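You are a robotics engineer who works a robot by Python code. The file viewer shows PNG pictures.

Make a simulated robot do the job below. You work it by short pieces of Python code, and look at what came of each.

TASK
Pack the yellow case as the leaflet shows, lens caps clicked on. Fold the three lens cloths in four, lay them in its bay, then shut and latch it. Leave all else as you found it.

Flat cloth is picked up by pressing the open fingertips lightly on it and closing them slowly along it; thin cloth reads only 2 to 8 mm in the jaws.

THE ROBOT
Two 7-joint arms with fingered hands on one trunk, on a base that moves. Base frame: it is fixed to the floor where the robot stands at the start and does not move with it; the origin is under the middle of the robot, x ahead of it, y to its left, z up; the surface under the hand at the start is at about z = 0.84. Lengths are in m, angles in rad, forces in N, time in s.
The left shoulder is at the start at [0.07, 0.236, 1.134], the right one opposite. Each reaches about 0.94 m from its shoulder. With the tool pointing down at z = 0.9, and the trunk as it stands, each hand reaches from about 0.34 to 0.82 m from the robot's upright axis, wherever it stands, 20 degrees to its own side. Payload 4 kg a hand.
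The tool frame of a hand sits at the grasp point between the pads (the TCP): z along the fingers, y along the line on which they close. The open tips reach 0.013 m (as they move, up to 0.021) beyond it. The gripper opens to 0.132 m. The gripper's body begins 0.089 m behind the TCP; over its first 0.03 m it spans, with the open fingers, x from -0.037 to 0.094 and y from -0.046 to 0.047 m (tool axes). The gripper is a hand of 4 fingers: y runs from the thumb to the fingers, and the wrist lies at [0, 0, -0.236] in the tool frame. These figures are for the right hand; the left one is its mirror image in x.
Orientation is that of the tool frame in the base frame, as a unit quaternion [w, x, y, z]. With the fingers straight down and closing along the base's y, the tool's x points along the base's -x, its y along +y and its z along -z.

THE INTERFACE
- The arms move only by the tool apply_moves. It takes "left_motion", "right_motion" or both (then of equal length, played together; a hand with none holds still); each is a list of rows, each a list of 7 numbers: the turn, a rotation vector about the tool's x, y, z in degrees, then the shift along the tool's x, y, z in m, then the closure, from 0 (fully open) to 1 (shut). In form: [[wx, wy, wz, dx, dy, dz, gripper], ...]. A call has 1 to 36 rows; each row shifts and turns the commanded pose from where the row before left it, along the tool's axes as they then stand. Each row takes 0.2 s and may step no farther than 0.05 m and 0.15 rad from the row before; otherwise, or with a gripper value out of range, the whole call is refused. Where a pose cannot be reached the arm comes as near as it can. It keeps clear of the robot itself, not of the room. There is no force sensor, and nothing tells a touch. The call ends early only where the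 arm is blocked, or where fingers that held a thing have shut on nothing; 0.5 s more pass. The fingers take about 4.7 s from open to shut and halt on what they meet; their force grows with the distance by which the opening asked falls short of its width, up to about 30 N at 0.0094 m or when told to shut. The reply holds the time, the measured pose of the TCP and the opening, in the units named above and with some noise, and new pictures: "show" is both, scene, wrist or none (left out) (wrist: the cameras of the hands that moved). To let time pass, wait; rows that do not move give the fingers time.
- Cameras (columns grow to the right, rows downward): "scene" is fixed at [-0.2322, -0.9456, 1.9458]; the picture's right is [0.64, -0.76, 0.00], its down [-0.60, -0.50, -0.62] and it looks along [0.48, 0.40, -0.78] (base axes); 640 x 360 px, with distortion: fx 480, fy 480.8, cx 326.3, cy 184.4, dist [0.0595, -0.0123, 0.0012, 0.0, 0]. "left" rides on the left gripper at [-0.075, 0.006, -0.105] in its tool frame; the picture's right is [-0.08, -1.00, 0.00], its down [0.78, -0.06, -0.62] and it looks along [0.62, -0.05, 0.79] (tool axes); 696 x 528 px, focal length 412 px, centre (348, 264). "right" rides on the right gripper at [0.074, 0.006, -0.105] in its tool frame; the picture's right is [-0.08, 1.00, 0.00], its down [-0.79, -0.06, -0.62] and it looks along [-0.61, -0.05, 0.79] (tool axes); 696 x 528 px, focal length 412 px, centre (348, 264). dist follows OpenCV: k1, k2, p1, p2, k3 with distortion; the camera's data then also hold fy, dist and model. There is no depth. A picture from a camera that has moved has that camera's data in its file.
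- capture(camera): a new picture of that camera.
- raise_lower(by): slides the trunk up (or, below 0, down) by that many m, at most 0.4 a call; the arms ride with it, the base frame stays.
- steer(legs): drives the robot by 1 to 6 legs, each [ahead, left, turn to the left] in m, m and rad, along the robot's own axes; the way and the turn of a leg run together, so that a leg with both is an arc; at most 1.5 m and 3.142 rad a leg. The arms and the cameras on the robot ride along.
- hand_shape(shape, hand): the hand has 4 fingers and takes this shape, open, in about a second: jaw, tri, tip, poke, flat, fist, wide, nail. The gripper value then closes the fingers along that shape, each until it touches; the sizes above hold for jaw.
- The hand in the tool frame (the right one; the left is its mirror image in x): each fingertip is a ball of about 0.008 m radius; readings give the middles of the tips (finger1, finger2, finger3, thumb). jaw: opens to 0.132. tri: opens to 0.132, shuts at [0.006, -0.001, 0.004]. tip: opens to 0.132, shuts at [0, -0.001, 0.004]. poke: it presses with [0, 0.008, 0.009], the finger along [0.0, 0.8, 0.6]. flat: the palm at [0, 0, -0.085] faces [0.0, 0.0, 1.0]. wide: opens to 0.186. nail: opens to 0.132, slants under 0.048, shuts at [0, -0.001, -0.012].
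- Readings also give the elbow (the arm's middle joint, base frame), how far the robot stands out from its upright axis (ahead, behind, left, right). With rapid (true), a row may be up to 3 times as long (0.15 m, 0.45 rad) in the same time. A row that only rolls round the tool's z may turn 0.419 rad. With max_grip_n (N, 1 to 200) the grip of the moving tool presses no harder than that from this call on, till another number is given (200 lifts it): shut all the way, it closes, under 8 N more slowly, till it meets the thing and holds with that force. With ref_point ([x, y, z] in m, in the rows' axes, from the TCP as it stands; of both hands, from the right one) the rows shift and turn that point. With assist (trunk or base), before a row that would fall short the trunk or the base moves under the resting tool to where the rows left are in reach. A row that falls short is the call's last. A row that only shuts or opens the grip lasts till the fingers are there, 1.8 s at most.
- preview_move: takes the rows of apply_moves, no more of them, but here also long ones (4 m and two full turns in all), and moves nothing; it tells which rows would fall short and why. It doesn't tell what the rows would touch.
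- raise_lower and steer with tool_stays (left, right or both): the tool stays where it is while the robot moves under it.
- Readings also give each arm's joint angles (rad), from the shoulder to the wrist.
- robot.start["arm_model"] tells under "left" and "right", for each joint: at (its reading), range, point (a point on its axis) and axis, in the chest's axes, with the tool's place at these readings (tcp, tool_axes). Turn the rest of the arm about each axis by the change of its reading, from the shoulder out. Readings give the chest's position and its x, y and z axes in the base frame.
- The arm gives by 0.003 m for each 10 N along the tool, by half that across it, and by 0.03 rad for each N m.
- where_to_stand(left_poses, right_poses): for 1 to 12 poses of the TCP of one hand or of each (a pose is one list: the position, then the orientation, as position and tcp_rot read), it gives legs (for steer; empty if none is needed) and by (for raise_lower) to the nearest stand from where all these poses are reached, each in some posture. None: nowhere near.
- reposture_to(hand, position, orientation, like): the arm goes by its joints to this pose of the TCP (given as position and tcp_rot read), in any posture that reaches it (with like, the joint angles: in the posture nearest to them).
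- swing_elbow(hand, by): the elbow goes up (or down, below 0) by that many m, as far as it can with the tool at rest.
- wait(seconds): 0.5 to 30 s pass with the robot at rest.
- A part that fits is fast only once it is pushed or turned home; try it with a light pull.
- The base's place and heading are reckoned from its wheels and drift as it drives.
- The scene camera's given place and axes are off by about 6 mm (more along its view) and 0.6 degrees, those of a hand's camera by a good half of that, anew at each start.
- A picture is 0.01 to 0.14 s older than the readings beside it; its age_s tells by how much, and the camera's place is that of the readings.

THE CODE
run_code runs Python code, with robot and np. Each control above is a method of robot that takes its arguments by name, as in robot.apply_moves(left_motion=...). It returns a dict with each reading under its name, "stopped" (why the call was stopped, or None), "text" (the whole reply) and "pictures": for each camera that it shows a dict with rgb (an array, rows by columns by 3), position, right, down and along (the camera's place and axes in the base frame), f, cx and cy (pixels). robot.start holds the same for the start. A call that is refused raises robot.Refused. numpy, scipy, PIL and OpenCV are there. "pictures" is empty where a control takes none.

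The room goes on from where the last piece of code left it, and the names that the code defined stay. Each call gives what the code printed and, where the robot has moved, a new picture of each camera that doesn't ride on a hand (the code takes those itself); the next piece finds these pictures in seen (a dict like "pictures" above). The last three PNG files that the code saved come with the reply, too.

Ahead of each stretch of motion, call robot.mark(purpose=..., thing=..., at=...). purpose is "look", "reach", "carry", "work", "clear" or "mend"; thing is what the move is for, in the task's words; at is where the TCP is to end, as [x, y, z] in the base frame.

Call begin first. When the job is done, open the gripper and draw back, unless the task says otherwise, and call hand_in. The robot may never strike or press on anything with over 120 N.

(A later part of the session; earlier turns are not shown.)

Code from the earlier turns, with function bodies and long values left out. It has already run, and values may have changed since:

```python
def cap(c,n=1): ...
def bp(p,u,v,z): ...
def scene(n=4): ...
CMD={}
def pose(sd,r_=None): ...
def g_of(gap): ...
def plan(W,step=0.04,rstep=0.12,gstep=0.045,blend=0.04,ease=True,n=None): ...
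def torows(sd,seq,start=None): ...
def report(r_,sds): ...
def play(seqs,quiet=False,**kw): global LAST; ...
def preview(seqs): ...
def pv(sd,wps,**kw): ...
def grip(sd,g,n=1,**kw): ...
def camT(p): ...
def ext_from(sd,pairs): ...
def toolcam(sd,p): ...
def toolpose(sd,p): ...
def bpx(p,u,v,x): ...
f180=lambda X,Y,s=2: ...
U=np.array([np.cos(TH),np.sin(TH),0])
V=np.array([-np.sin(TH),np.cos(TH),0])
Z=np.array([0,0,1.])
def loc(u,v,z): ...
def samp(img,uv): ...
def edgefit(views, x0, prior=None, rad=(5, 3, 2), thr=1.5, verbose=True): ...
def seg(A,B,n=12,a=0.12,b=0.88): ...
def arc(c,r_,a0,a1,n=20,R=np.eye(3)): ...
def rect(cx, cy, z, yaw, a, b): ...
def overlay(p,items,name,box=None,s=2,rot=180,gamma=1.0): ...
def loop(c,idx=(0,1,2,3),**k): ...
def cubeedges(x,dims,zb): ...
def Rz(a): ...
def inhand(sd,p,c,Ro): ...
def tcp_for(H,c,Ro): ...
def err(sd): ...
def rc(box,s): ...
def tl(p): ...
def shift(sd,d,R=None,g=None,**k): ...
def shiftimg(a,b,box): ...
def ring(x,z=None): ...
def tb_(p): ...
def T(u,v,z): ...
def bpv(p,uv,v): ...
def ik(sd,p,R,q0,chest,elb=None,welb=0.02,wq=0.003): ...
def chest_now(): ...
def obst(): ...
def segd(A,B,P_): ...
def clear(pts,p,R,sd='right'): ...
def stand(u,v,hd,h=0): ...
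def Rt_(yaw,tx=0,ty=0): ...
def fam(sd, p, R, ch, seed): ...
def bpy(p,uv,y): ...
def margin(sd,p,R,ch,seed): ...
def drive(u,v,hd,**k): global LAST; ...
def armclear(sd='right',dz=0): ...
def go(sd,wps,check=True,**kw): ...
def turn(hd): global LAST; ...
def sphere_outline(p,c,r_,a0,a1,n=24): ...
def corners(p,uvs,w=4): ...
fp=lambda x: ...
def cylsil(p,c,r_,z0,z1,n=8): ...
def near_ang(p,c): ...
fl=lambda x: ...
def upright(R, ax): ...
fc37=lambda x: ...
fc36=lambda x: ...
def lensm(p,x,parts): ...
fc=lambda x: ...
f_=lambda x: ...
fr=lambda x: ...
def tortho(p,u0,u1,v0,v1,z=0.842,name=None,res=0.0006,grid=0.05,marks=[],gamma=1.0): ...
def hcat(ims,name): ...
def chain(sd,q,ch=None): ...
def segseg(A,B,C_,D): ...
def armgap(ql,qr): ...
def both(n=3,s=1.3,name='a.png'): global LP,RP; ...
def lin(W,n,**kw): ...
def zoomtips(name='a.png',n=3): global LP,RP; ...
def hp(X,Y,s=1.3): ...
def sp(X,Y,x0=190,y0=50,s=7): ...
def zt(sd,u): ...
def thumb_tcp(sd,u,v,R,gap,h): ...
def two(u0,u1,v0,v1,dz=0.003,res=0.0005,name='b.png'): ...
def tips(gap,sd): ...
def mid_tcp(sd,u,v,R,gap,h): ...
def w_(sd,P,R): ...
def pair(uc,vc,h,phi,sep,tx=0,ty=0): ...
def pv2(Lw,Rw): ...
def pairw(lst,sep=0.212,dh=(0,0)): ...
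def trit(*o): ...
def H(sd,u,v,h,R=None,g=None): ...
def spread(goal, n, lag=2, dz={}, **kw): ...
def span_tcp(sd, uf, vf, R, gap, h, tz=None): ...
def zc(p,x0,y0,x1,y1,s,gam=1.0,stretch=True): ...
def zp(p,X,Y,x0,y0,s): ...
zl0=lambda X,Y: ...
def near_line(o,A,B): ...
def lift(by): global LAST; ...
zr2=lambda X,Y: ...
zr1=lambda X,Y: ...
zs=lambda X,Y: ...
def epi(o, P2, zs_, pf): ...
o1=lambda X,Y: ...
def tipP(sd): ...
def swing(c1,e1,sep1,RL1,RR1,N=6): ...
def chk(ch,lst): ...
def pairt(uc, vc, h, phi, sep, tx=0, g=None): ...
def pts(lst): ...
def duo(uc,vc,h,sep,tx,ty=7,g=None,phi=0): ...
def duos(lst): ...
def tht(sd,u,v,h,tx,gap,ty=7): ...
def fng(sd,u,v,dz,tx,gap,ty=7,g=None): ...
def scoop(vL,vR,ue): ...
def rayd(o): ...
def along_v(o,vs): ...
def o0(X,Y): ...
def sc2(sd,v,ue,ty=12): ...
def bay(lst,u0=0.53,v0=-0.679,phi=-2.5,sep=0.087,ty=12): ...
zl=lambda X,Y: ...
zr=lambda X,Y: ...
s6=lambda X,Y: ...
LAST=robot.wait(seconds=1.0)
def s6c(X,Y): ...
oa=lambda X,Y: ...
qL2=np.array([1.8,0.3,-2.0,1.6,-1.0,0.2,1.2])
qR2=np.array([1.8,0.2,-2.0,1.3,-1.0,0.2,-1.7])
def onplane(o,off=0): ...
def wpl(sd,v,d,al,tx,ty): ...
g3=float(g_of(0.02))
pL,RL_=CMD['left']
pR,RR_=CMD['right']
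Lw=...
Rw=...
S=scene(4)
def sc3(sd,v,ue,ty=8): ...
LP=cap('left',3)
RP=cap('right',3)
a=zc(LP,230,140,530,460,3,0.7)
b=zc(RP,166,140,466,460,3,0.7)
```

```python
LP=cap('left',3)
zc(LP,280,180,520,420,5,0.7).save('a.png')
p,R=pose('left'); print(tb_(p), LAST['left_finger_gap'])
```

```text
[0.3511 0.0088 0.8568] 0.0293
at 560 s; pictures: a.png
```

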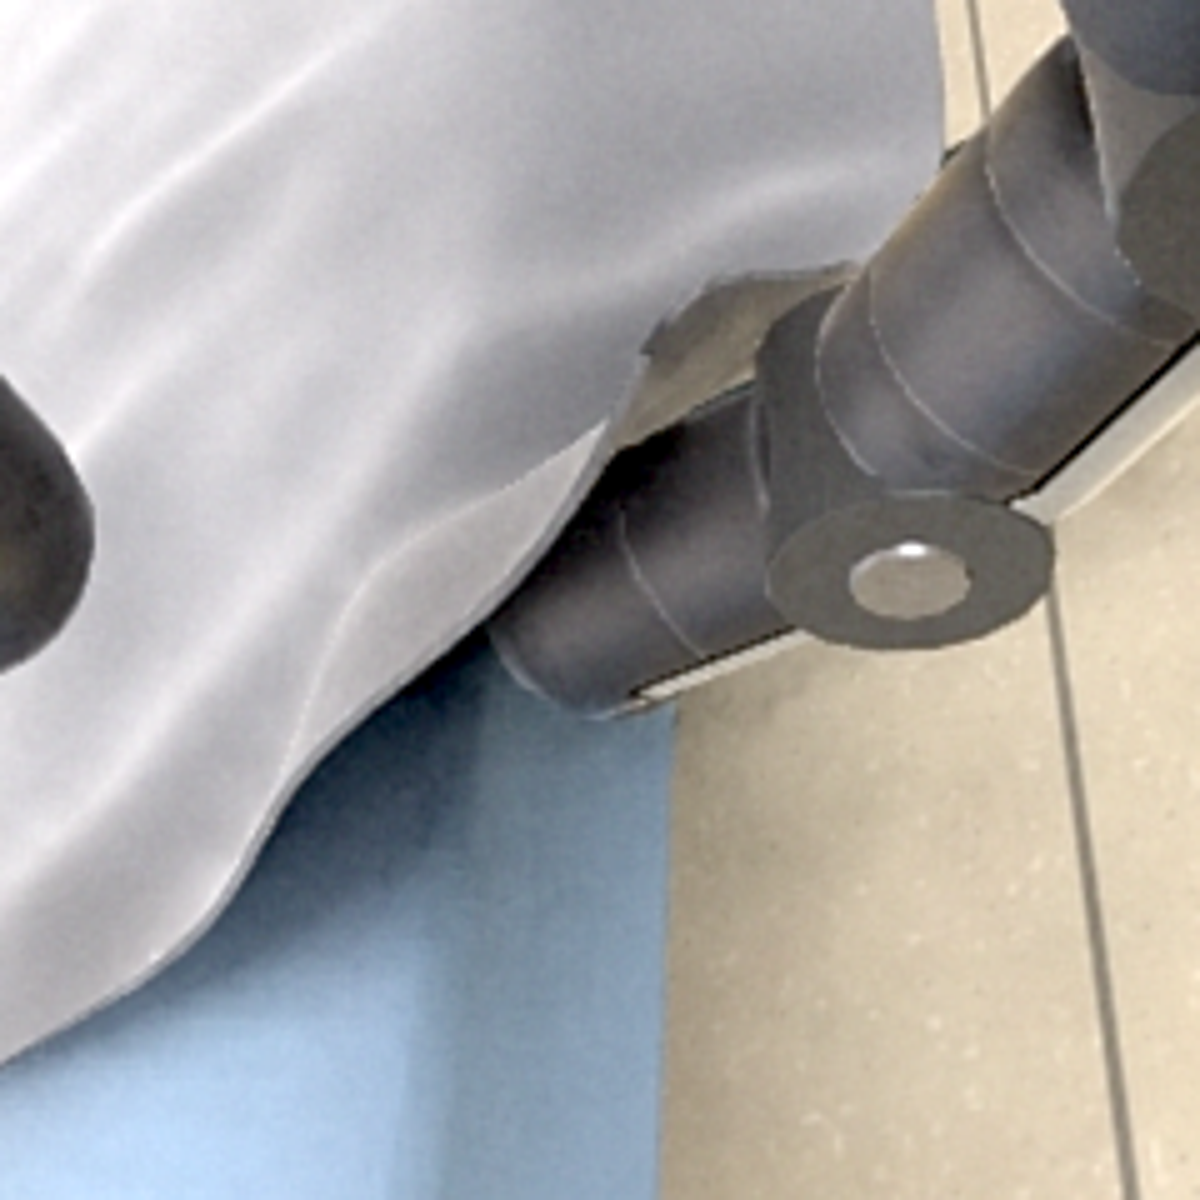

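```python
r=lin({'left':fng('left',0.345,0.007,0.004,44,0.012,8),'right':fng('right',0.332,-0.209,0.002,44,0.012,8)},3,quiet=True,max_grip_n=10)
r=lin({'left':fng('left',0.345,0.007,0.005,44,0.002,8,1.0),'right':fng('right',0.332,-0.209,0.003,44,0.002,8,1.0)},2,quiet=True,max_grip_n=10)
r=grip(['left','right'],1.0,2,max_grip_n=10)
LP=cap('left',3);RP=cap('right',3)
a=zc(LP,230,140,530,460,3,0.7); b=zc(RP,166,140,466,460,3,0.7); hcat([a,b],'a.png')
```

```text
left at [ 0.3276 -0.1181  0.8532] err mm [0.2 0.2 0.4] rot err deg [ 0.26 -0.23 -0.01] gap 0.0 q [1.496, 0.74, -2.042, 2.26, -0.75, -1.096, -0.417]
right at [ 0.2375 -0.317   0.8574] err mm [1.1 0.  0.6] rot err deg [0.18 0.02 0.3 ] gap 0.0 q [1.587, 0.517, -2.105, 2.251, -0.998, -1.091, -0.009]
t 563.5 chest [-0.1895, -0.05, 1.2319] stopped: None
at 563 s; pictures: scene, a.png
```

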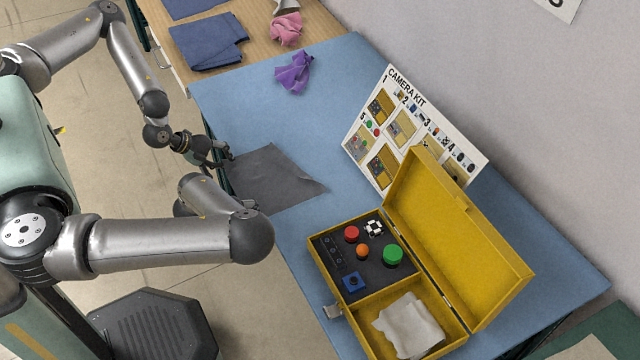

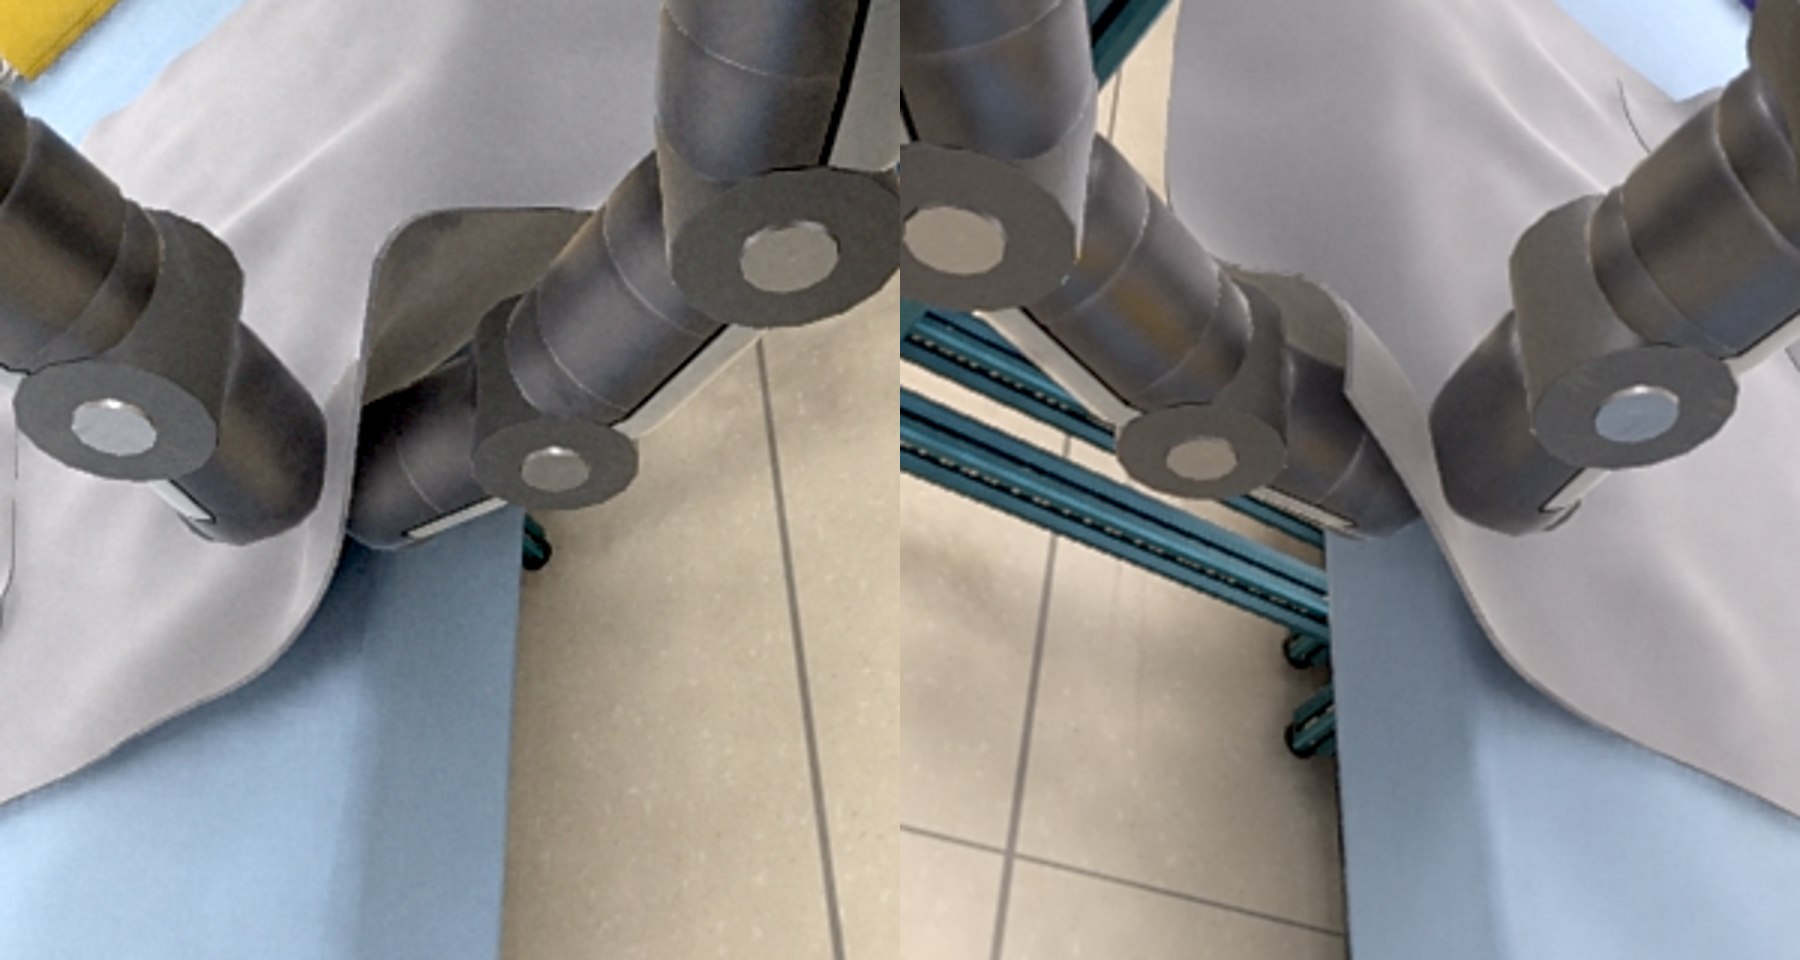

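```python
robot.mark(purpose='carry',thing='grey lens cloth',at=[float(x) for x in T(0.44,-0.02,1.12)])
Lw,Rw=pts([(0.345,-0.101,0.06,0,0.215,36),(0.365,-0.10,0.18,0,0.214,22),(0.365,-0.10,0.285,0,0.214,12)])
r=go(None,(Lw,Rw),step=0.03)
r=drive(0.0,-0.108,8.8)
both(3,1.3,'a.png')
```

```text
left at [ 0.3415 -0.1262  1.1296] err mm [-0.2 -1.2  0.7] rot err deg [-0.22 -0.14  0.03] gap 0.0 q [2.414, 0.461, -2.035, 1.904, -1.237, 0.476, -0.175]
right at [ 0.2662 -0.3237  1.1359] err mm [1.9 0.8 1. ] rot err deg [-0.13 -0.07  0.02] gap 0.0 q [2.398, 0.372, -2.0, 1.847, -1.232, 0.499, -0.141]
t 566.3 chest [-0.189, -0.05, 1.2337] stopped: None
leg [ 0.1629 -0.0094] 0.15957917275270314 now [ 0.0046 -0.1125  0.    ] 8.938703184200385 None
left [0.5033 0.0917 1.1297] [2.414, 0.461, -2.035, 1.904, -1.239, 0.476, -0.175]
right [ 0.5379 -0.1167  1.1355] [2.398, 0.374, -1.998, 1.848, -1.232, 0.497, -0.14]
at 571 s; pictures: scene, a.png
```

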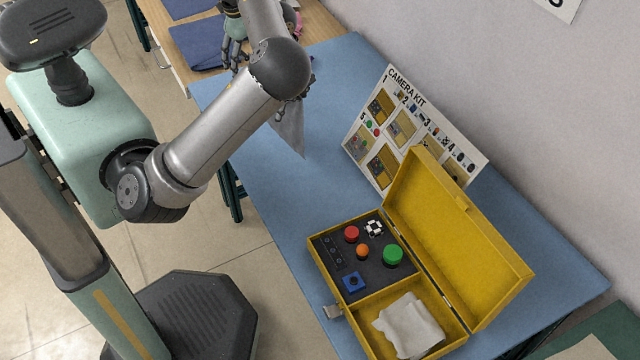

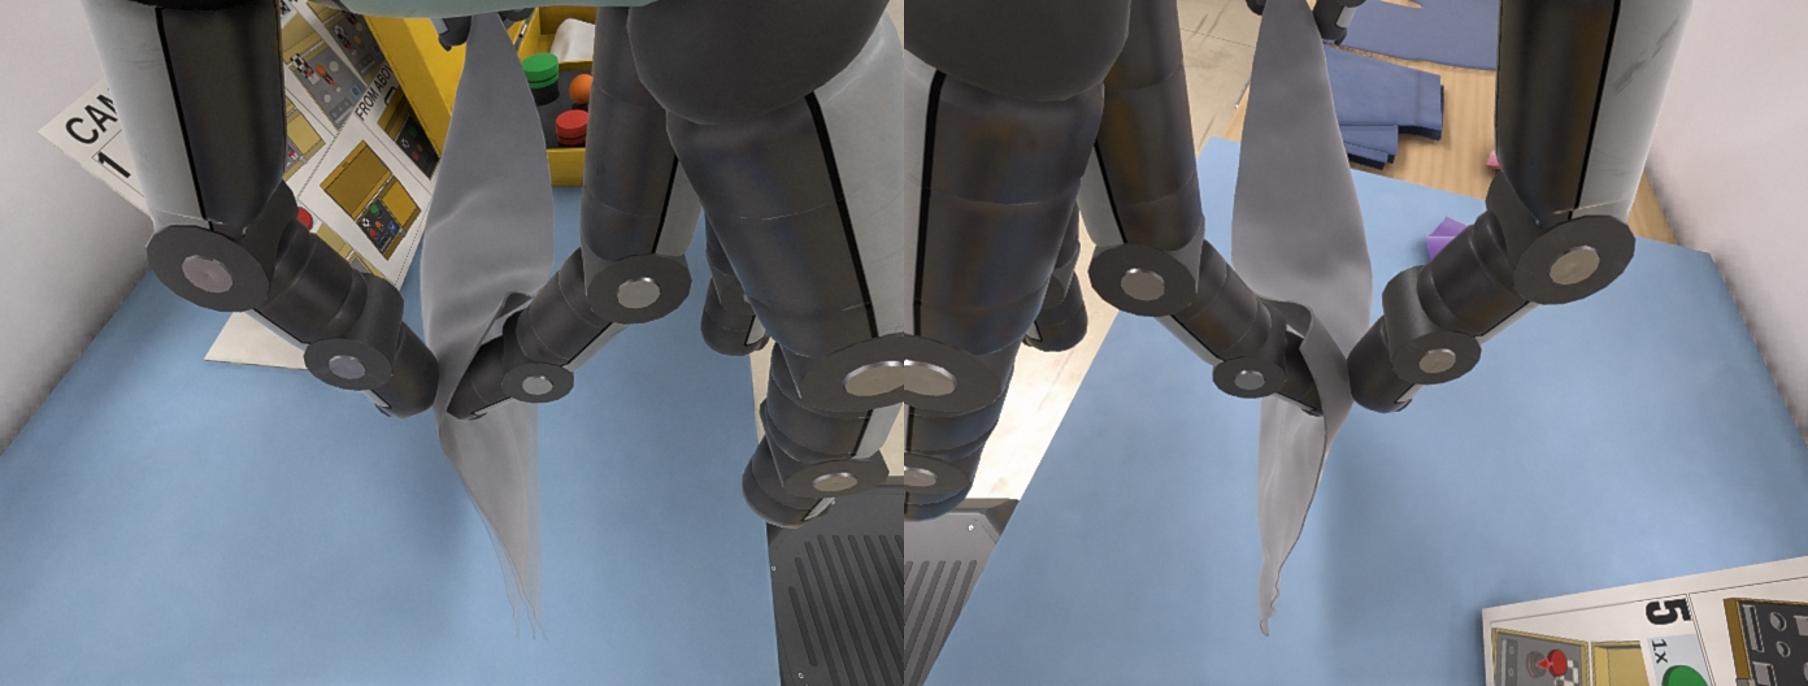

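```python
print('edge L',[np.round(tb_(bp(*hp(X,Y),0.838)),4) for X,Y in [(756,400),(772,660)]],'R',[np.round(tb_(bp(*hp(X,Y),0.844)),4) for X,Y in [(1112,328),(938,660)]])
ch=chest_now()
def foldpath(vh,uc=0.449,sep=0.214,txe=-25):
    return [(uc,vh+0.025,0.262,90,sep,0),(uc,vh-0.008,0.225,90,sep,0),(uc,vh-0.07,0.173,90,sep,0),(uc,vh-0.13,0.124,90,sep,0),(uc,vh-0.148,0.108,90,sep,0),(uc,vh-0.112,0.104,90,sep,-5),(uc,vh-0.066,0.075,90,sep,txe*0.6),(uc,vh-0.022,0.018,90,sep,txe),(uc,vh+0.02,0.018,90,sep,txe)]
for vh in (-0.06,-0.08,-0.10):
  for txe in (-18,-30):
    out=[]
    for it in foldpath(vh,txe=txe):
        L,R_=pairt(*it); out.append('%.2f/%.2f'%(margin('left',L[0],L[1],ch,qL2)[0],margin('right',R_[0],R_[1],ch,qR2)[0]))
    print(vh,txe,out)
```

```text
edge L [array([ 0.3617, -0.0972,  0.838 ]), array([0.3685, 0.0839, 0.838 ])] R [array([0.3623, 0.0977, 0.844 ]), array([ 0.3573, -0.157 ,  0.844 ])]
-0.06 -18 ['0.31/0.37', '0.33/0.38', '0.39/0.38', '0.20/0.36', '0.14/0.35', '0.32/0.34', '0.36/0.31', '0.31/0.23', '0.26/0.12']
-0.06 -30 ['0.31/0.37', '0.33/0.38', '0.39/0.38', '0.20/0.36', '0.14/0.35', '0.32/0.34', '0.31/0.25', '0.28/0.01', '0.25/-0.20']
-0.08 -18 ['0.34/0.37', '0.37/0.37', '0.34/0.37', '0.14/0.35', '0.08/0.34', '0.26/0.33', '0.40/0.31', '0.34/0.24', '0.28/0.19']
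-0.08 -30 ['0.34/0.37', '0.37/0.37', '0.34/0.37', '0.14/0.35', '0.08/0.34', '0.26/0.33', '0.35/0.24', '0.30/0.05', '0.27/-0.09']
-0.1 -18 ['0.38/0.36', '0.40/0.37', '0.28/0.35', '0.09/0.33', '0.03/0.33', '0.21/0.32', '0.41/0.30', '0.37/0.26', '0.30/0.23']
-0.1 -30 ['0.38/0.36', '0.40/0.37', '0.28/0.35', '0.09/0.33', '0.03/0.33', '0.21/0.32', '0.39/0.24', '0.33/0.08', '0.28/0.00']
at 571 s; pictures: none, as the robot has not moved
```

```python
robot.mark(purpose='work',thing='grey lens cloth',at=[float(x) for x in T(0.459,-0.22,0.95)])
FP=foldpath(-0.075,uc=0.459,txe=-22)
Lw,Rw=pts([(0.50,-0.02,0.28,35,0.213,8),(0.475,-0.035,0.272,65,0.213,4),FP[0]])
r=go(None,(Lw,Rw),step=0.025,rstep=0.12,quiet=True)
LAST=robot.wait(seconds=0.6)
Lw,Rw=pts(FP[1:5])
r=go(None,(Lw,Rw),step=0.016)
both(3,1.3,'a.png')
S=scene(4); tortho(S,0.25,0.66,-0.33,0.05,0.843,'c.png',0.0005)
```

```text
left at [ 0.2472 -0.3351  0.9508] err mm [-0.3  0.1 -1.2] rot err deg [0.13 0.09 0.  ] gap 0.0 q [2.072, -0.307, -1.847, 1.78, -1.049, 0.375, 1.963]
right at [ 0.4462 -0.4131  0.9575] err mm [-0.9 -0.5 -0.5] rot err deg [0.25 0.07 0.23] gap 0.0 q [2.077, 0.553, -2.192, 1.791, -1.147, 0.34, -1.806]
t 579.9 chest [-0.0348, -0.1079, 1.2328] stopped: None
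at 580 s; pictures: scene, a.png, c.png
```

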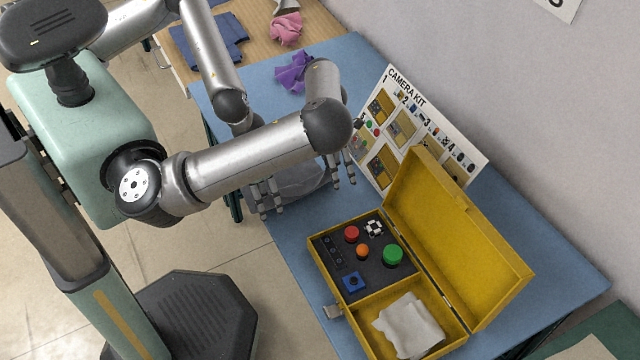

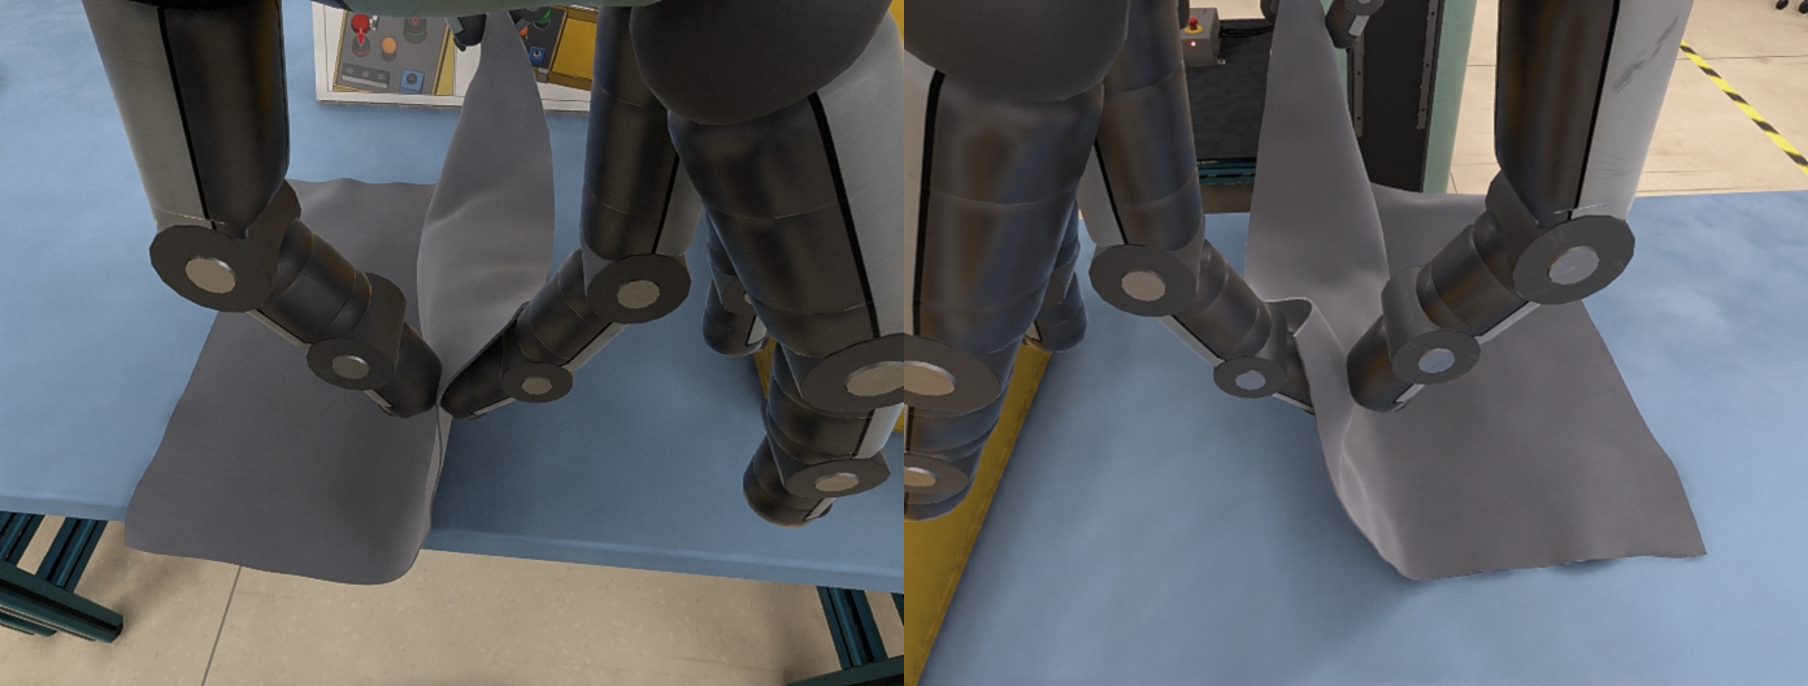

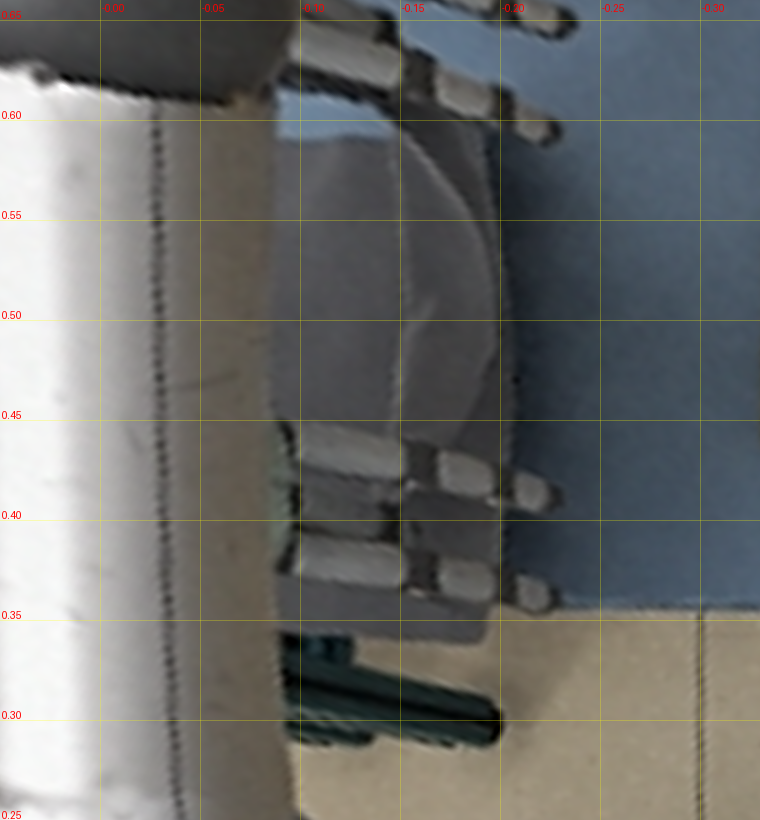

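```python
print('L',[np.round(tb_(bp(*hp(X,Y),z)),4).tolist() for X,Y,z in [(125,546,0.836),(130,500,0.84),(175,410,0.84),(220,314,0.84),(250,567,0.836),(380,583,0.838),(340,180,0.84)]])
print('R',[np.round(tb_(bp(*hp(X,Y),0.846)),4).tolist() for X,Y in [(1706,553),(1675,470),(1630,390),(1585,305),(1550,565),(1420,578),(1450,194)]])
print('edge L',[np.round(tb_(bp(*hp(X,Y),0.838)),4) for X,Y in [(60,497),(600,540)]],'R',[np.round(tb_(bp(*hp(X,Y),0.844)),4) for X,Y in [(1700,196),(1225,213)]])
two(0.30,0.62,-0.28,-0.03,0.003,0.0004,'b.png')
```

```text
L [[0.3353, -0.0926, 0.836], [0.3525, -0.0887, 0.84], [0.3959, -0.0903, 0.84], [0.4553, -0.091, 0.84], [0.3312, -0.1451, 0.836], [0.3287, -0.197, 0.838], [0.5776, -0.1304, 0.84]]
R [[0.5865, -0.0885, 0.846], [0.5519, -0.085, 0.846], [0.5104, -0.0881, 0.846], [0.4552, -0.0906, 0.846], [0.5859, -0.1509, 0.846], [0.5865, -0.2017, 0.846], [0.3529, -0.145, 0.846]]
edge L [array([ 0.3522, -0.0575,  0.838 ]), array([ 0.3514, -0.2821,  0.838 ])] R [array([0.3654, 0.0198, 0.844 ]), array([ 0.3583, -0.2909,  0.844 ])]
at 580 s; pictures: b.png
```

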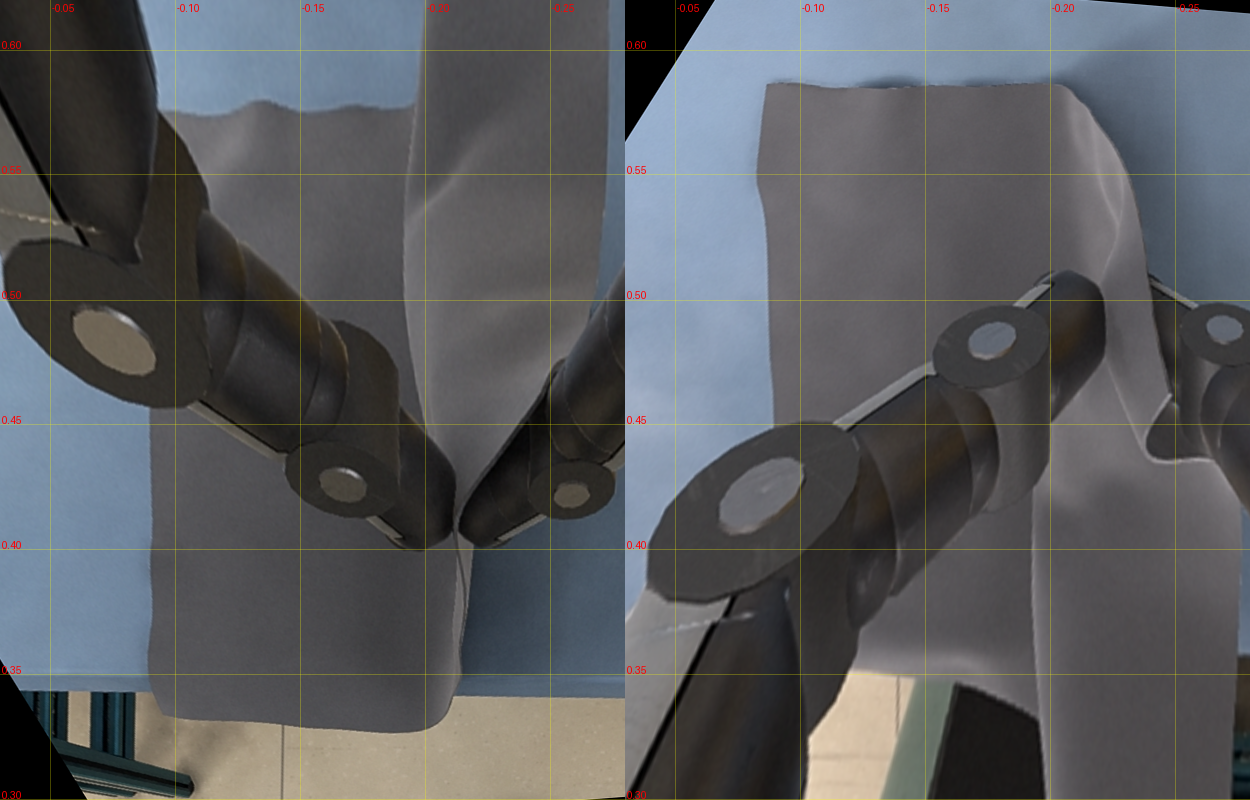

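```python
robot.mark(purpose='work',thing='grey lens cloth',at=[float(x) for x in T(0.459,-0.105,0.86)])
Lw,Rw=pts([(0.458,-0.192,0.106,90,0.214,-5),(0.457,-0.145,0.080,90,0.214,-13),(0.457,-0.104,0.020,90,0.214,-22)])
r=go(None,(Lw,Rw),step=0.012)
both(3,1.3,'a.png')
```

```text
left at [ 0.2897 -0.2202  0.8625] err mm [ 0.2  1.2 -1.1] rot err deg [-0.04  0.01  0.05] gap 0.0 q [1.803, 0.304, -2.115, 2.19, -0.674, -0.108, 1.611]
right at [ 0.4898 -0.2993  0.8687] err mm [ 0.8 -0.5 -0.9] rot err deg [ 0.21  0.15 -0.29] gap 0.0 q [1.812, -0.154, -2.3, 1.22, -1.326, 0.442, -1.733]
t 584.1 chest [-0.0338, -0.1058, 1.2336] stopped: None
at 588 s; pictures: scene, a.png
```

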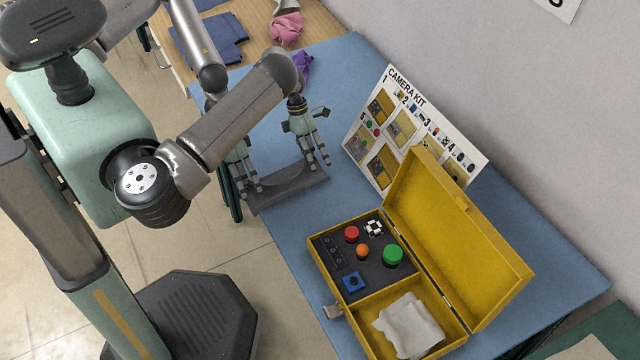

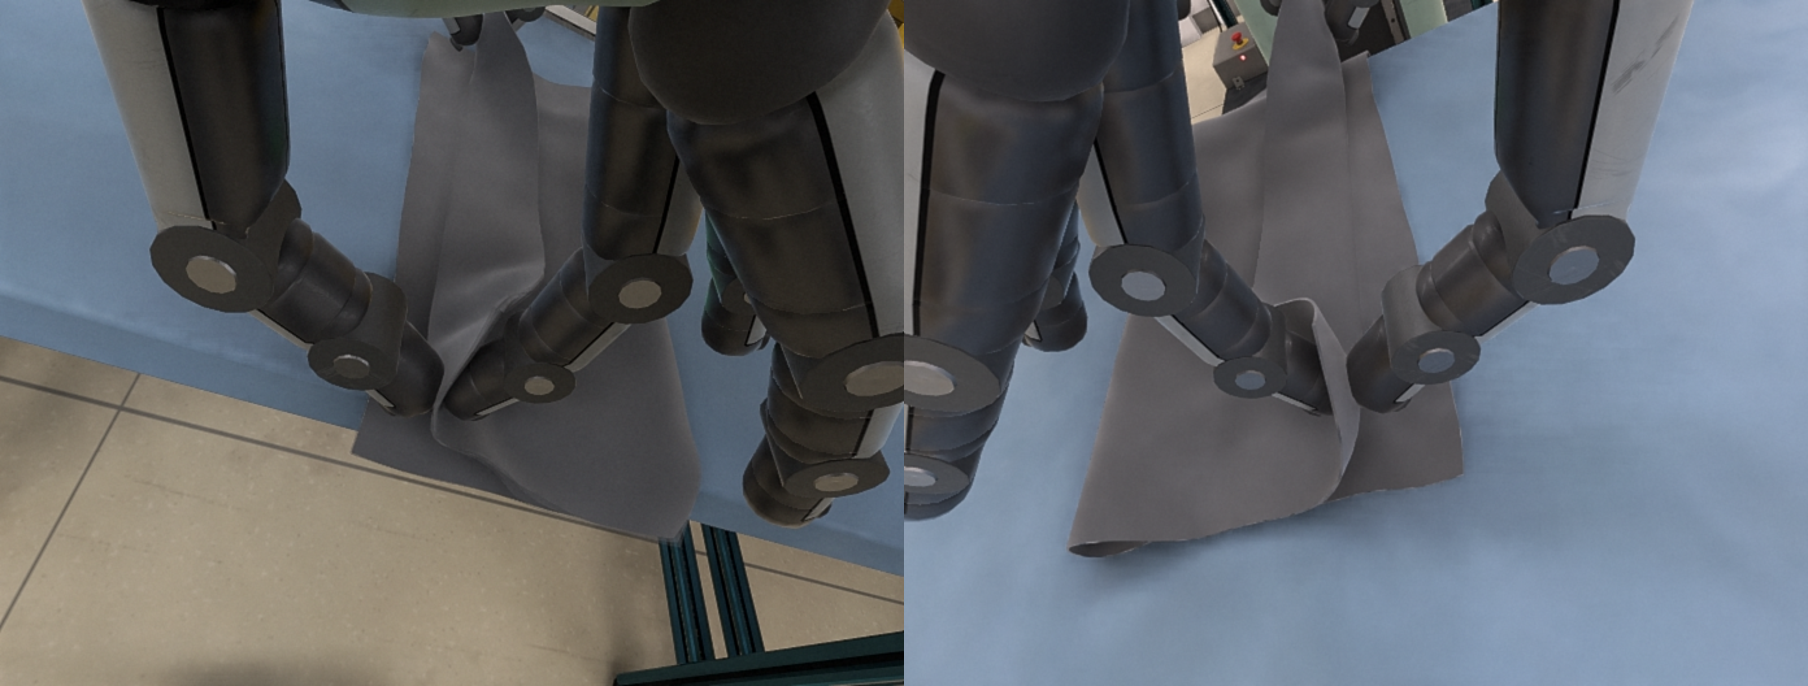

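```python
print('L',[np.round(tb_(bp(*hp(X,Y),z)),4).tolist() for X,Y,z in [(352,454,0.83),(398,270,0.84),(430,35,0.84),(683,540,0.835),(700,470,0.845),(668,325,0.845)]])
print('R',[np.round(tb_(bp(*hp(X,Y),z)),4).tolist() for X,Y,z in [(1463,476,0.846),(1415,260,0.846),(1368,57,0.846),(1069,548,0.85),(1128,320,0.85)]])
hcat([zc(LP,240,0,560,430,2.6,0.7),zc(RP,110,0,450,430,2.6,0.7)],'a.png')
```

```text
L [[0.3366, -0.0859, 0.83], [0.3969, -0.0868, 0.84], [0.5626, -0.0797, 0.84], [0.3324, -0.1877, 0.835], [0.3515, -0.19, 0.845], [0.41, -0.1901, 0.845]]
R [[0.5872, -0.0861, 0.846], [0.5126, -0.087, 0.846], [0.3671, -0.0896, 0.846], [0.5838, -0.2016, 0.85], [0.4972, -0.2005, 0.85]]
at 588 s; pictures: a.png
```

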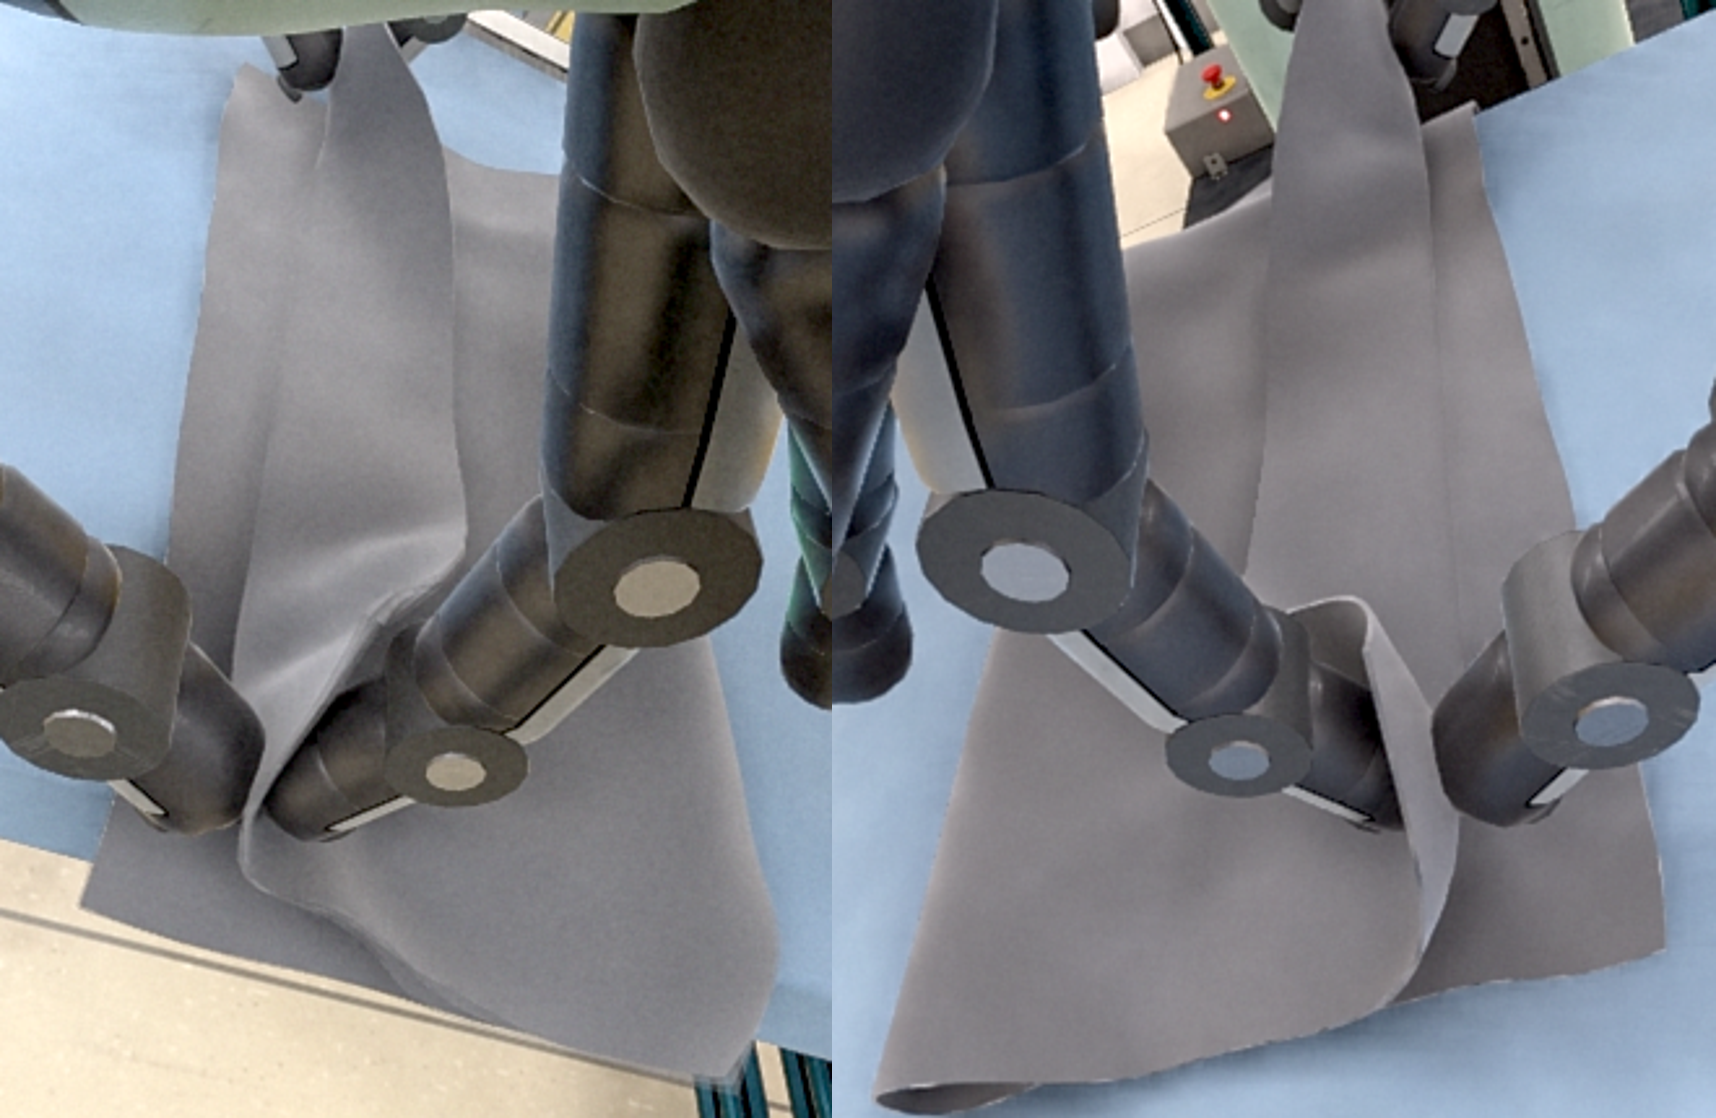

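```python
robot.mark(purpose='mend',thing='grey lens cloth',at=[float(x) for x in T(0.459,-0.135,0.86)])
Lw,Rw=pts([(0.457,-0.15,0.062,90,0.215,-16),(0.458,-0.20,0.09,90,0.215,-8),(0.458,-0.228,0.086,90,0.215,-5),(0.458,-0.222,0.074,90,0.215,-7),(0.458,-0.19,0.078,90,0.215,-12),(0.457,-0.157,0.056,90,0.215,-19),(0.457,-0.132,0.018,90,0.215,-24)])
r=go(None,(Lw,Rw),step=0.012)
both(3,1.3,'b.png')
hcat([zc(LP,240,0,560,460,2.4,0.7),zc(RP,110,0,480,460,2.4,0.7)],'a.png')
```

```text
left at [ 0.2788 -0.2456  0.8606] err mm [-0.2  1.6 -0.9] rot err deg [ 0.16  0.02 -0.11] gap 0.0 q [1.773, 0.253, -2.096, 2.161, -0.651, -0.126, 1.634]
right at [ 0.4794 -0.3254  0.8674] err mm [-0.  -0.5 -0.1] rot err deg [ 0.18  0.18 -0.31] gap 0.0 q [1.817, -0.106, -2.307, 1.278, -1.34, 0.408, -1.731]
t 593.1 chest [-0.034, -0.1063, 1.2332] stopped: None
at 595 s; pictures: scene, b.png, a.png
```

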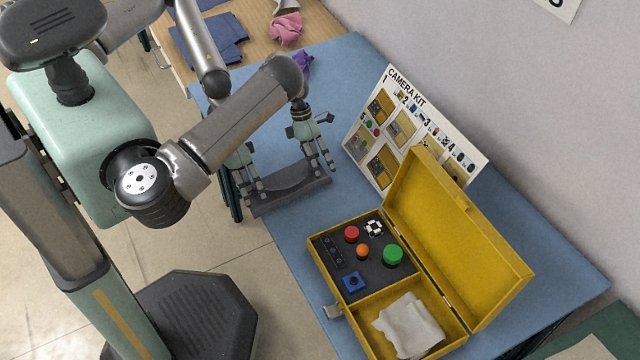

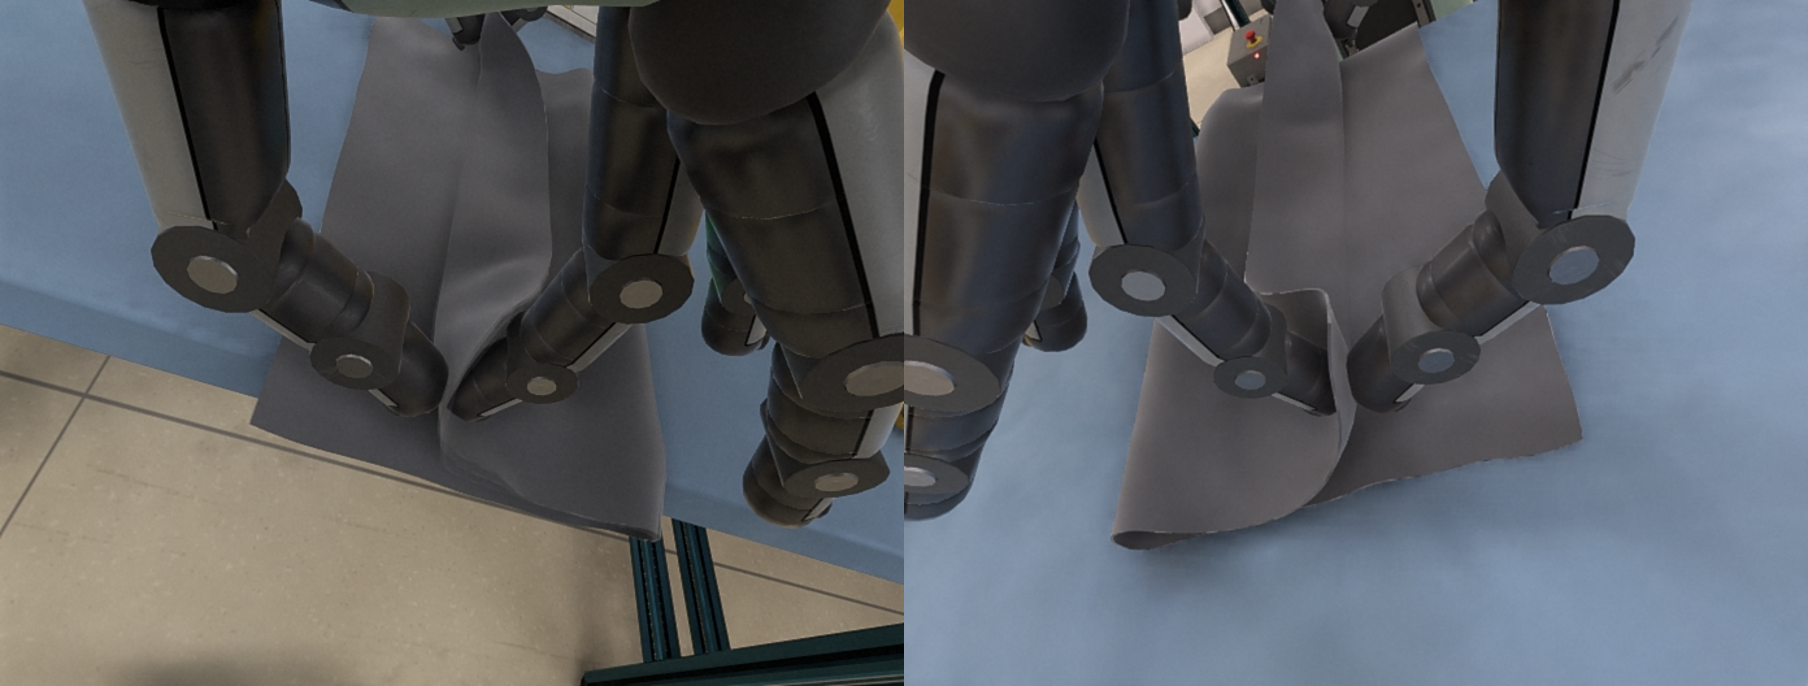

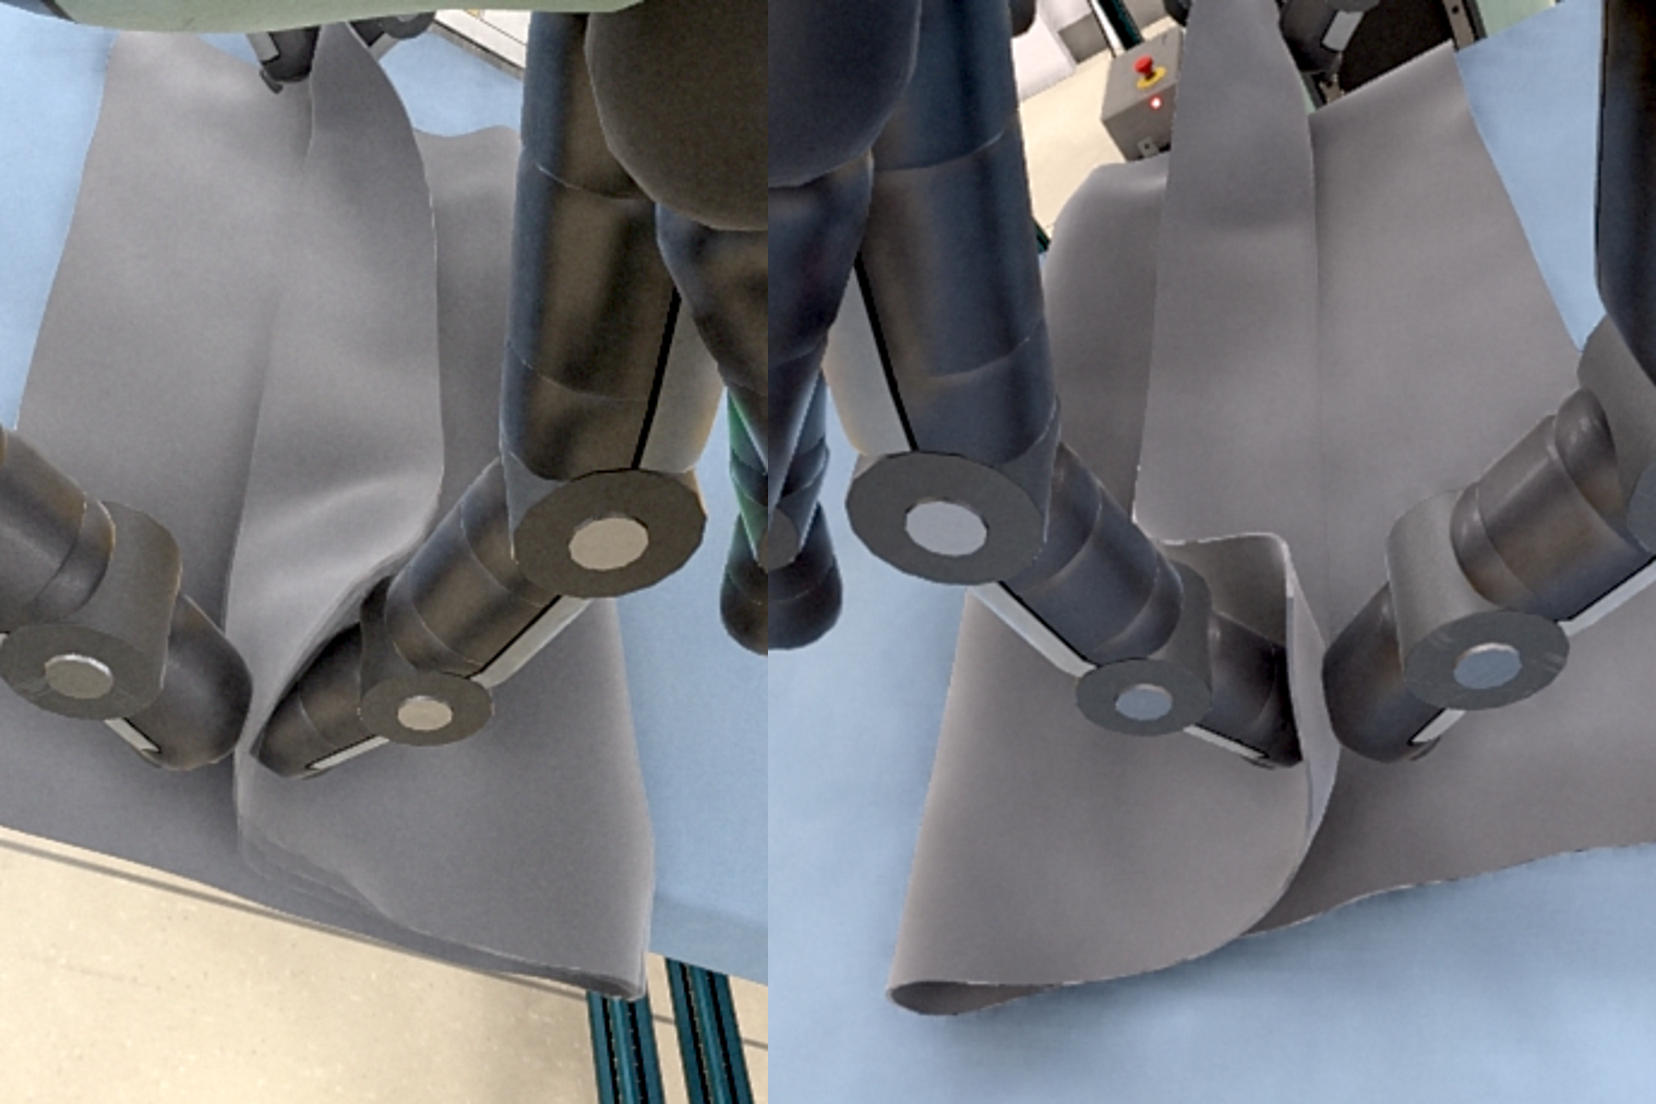

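```python
robot.mark(purpose='work',thing='grey lens cloth',at=[float(x) for x in T(0.459,-0.07,0.86)])
g12=float(g_of(0.013))
r=lin({'left':(None,None,g12),'right':(None,None,g12)},4,quiet=True)
print(LAST['left_finger_gap'],LAST['right_finger_gap'])
Lw,Rw=pts([(0.457,-0.115,0.018,90,0.215,-12),(0.457,-0.095,0.016,90,0.216,-4),(0.457,-0.06,0.015,90,0.22,0),(0.457,-0.045,0.03,90,0.22,0),(0.457,-0.055,0.09,90,0.22,0)])
r=go(None,(Lw,Rw),step=0.009)
both(3,1.3,'a.png')
S=scene(4); tortho(S,0.25,0.66,-0.33,0.05,0.843,'c.png',0.0005)
```

```text
0.0128 0.0125
left at [ 0.3037 -0.1752  0.9329] err mm [ 0.1  1.6 -1.1] rot err deg [-0.09  0.13  0.  ] gap 0.013 q [2.073, 0.124, -1.993, 2.211, -1.0, 0.195, 1.881]
right at [ 0.5089 -0.2562  0.9395] err mm [ 0.2  0.1 -0.5] rot err deg [0.   0.   0.12] gap 0.0128 q [1.936, 0.133, -2.079, 1.473, -1.148, 0.398, -1.651]
t 601.3 chest [-0.0339, -0.1064, 1.2334] stopped: None
at 601 s; pictures: scene, a.png, c.png
```

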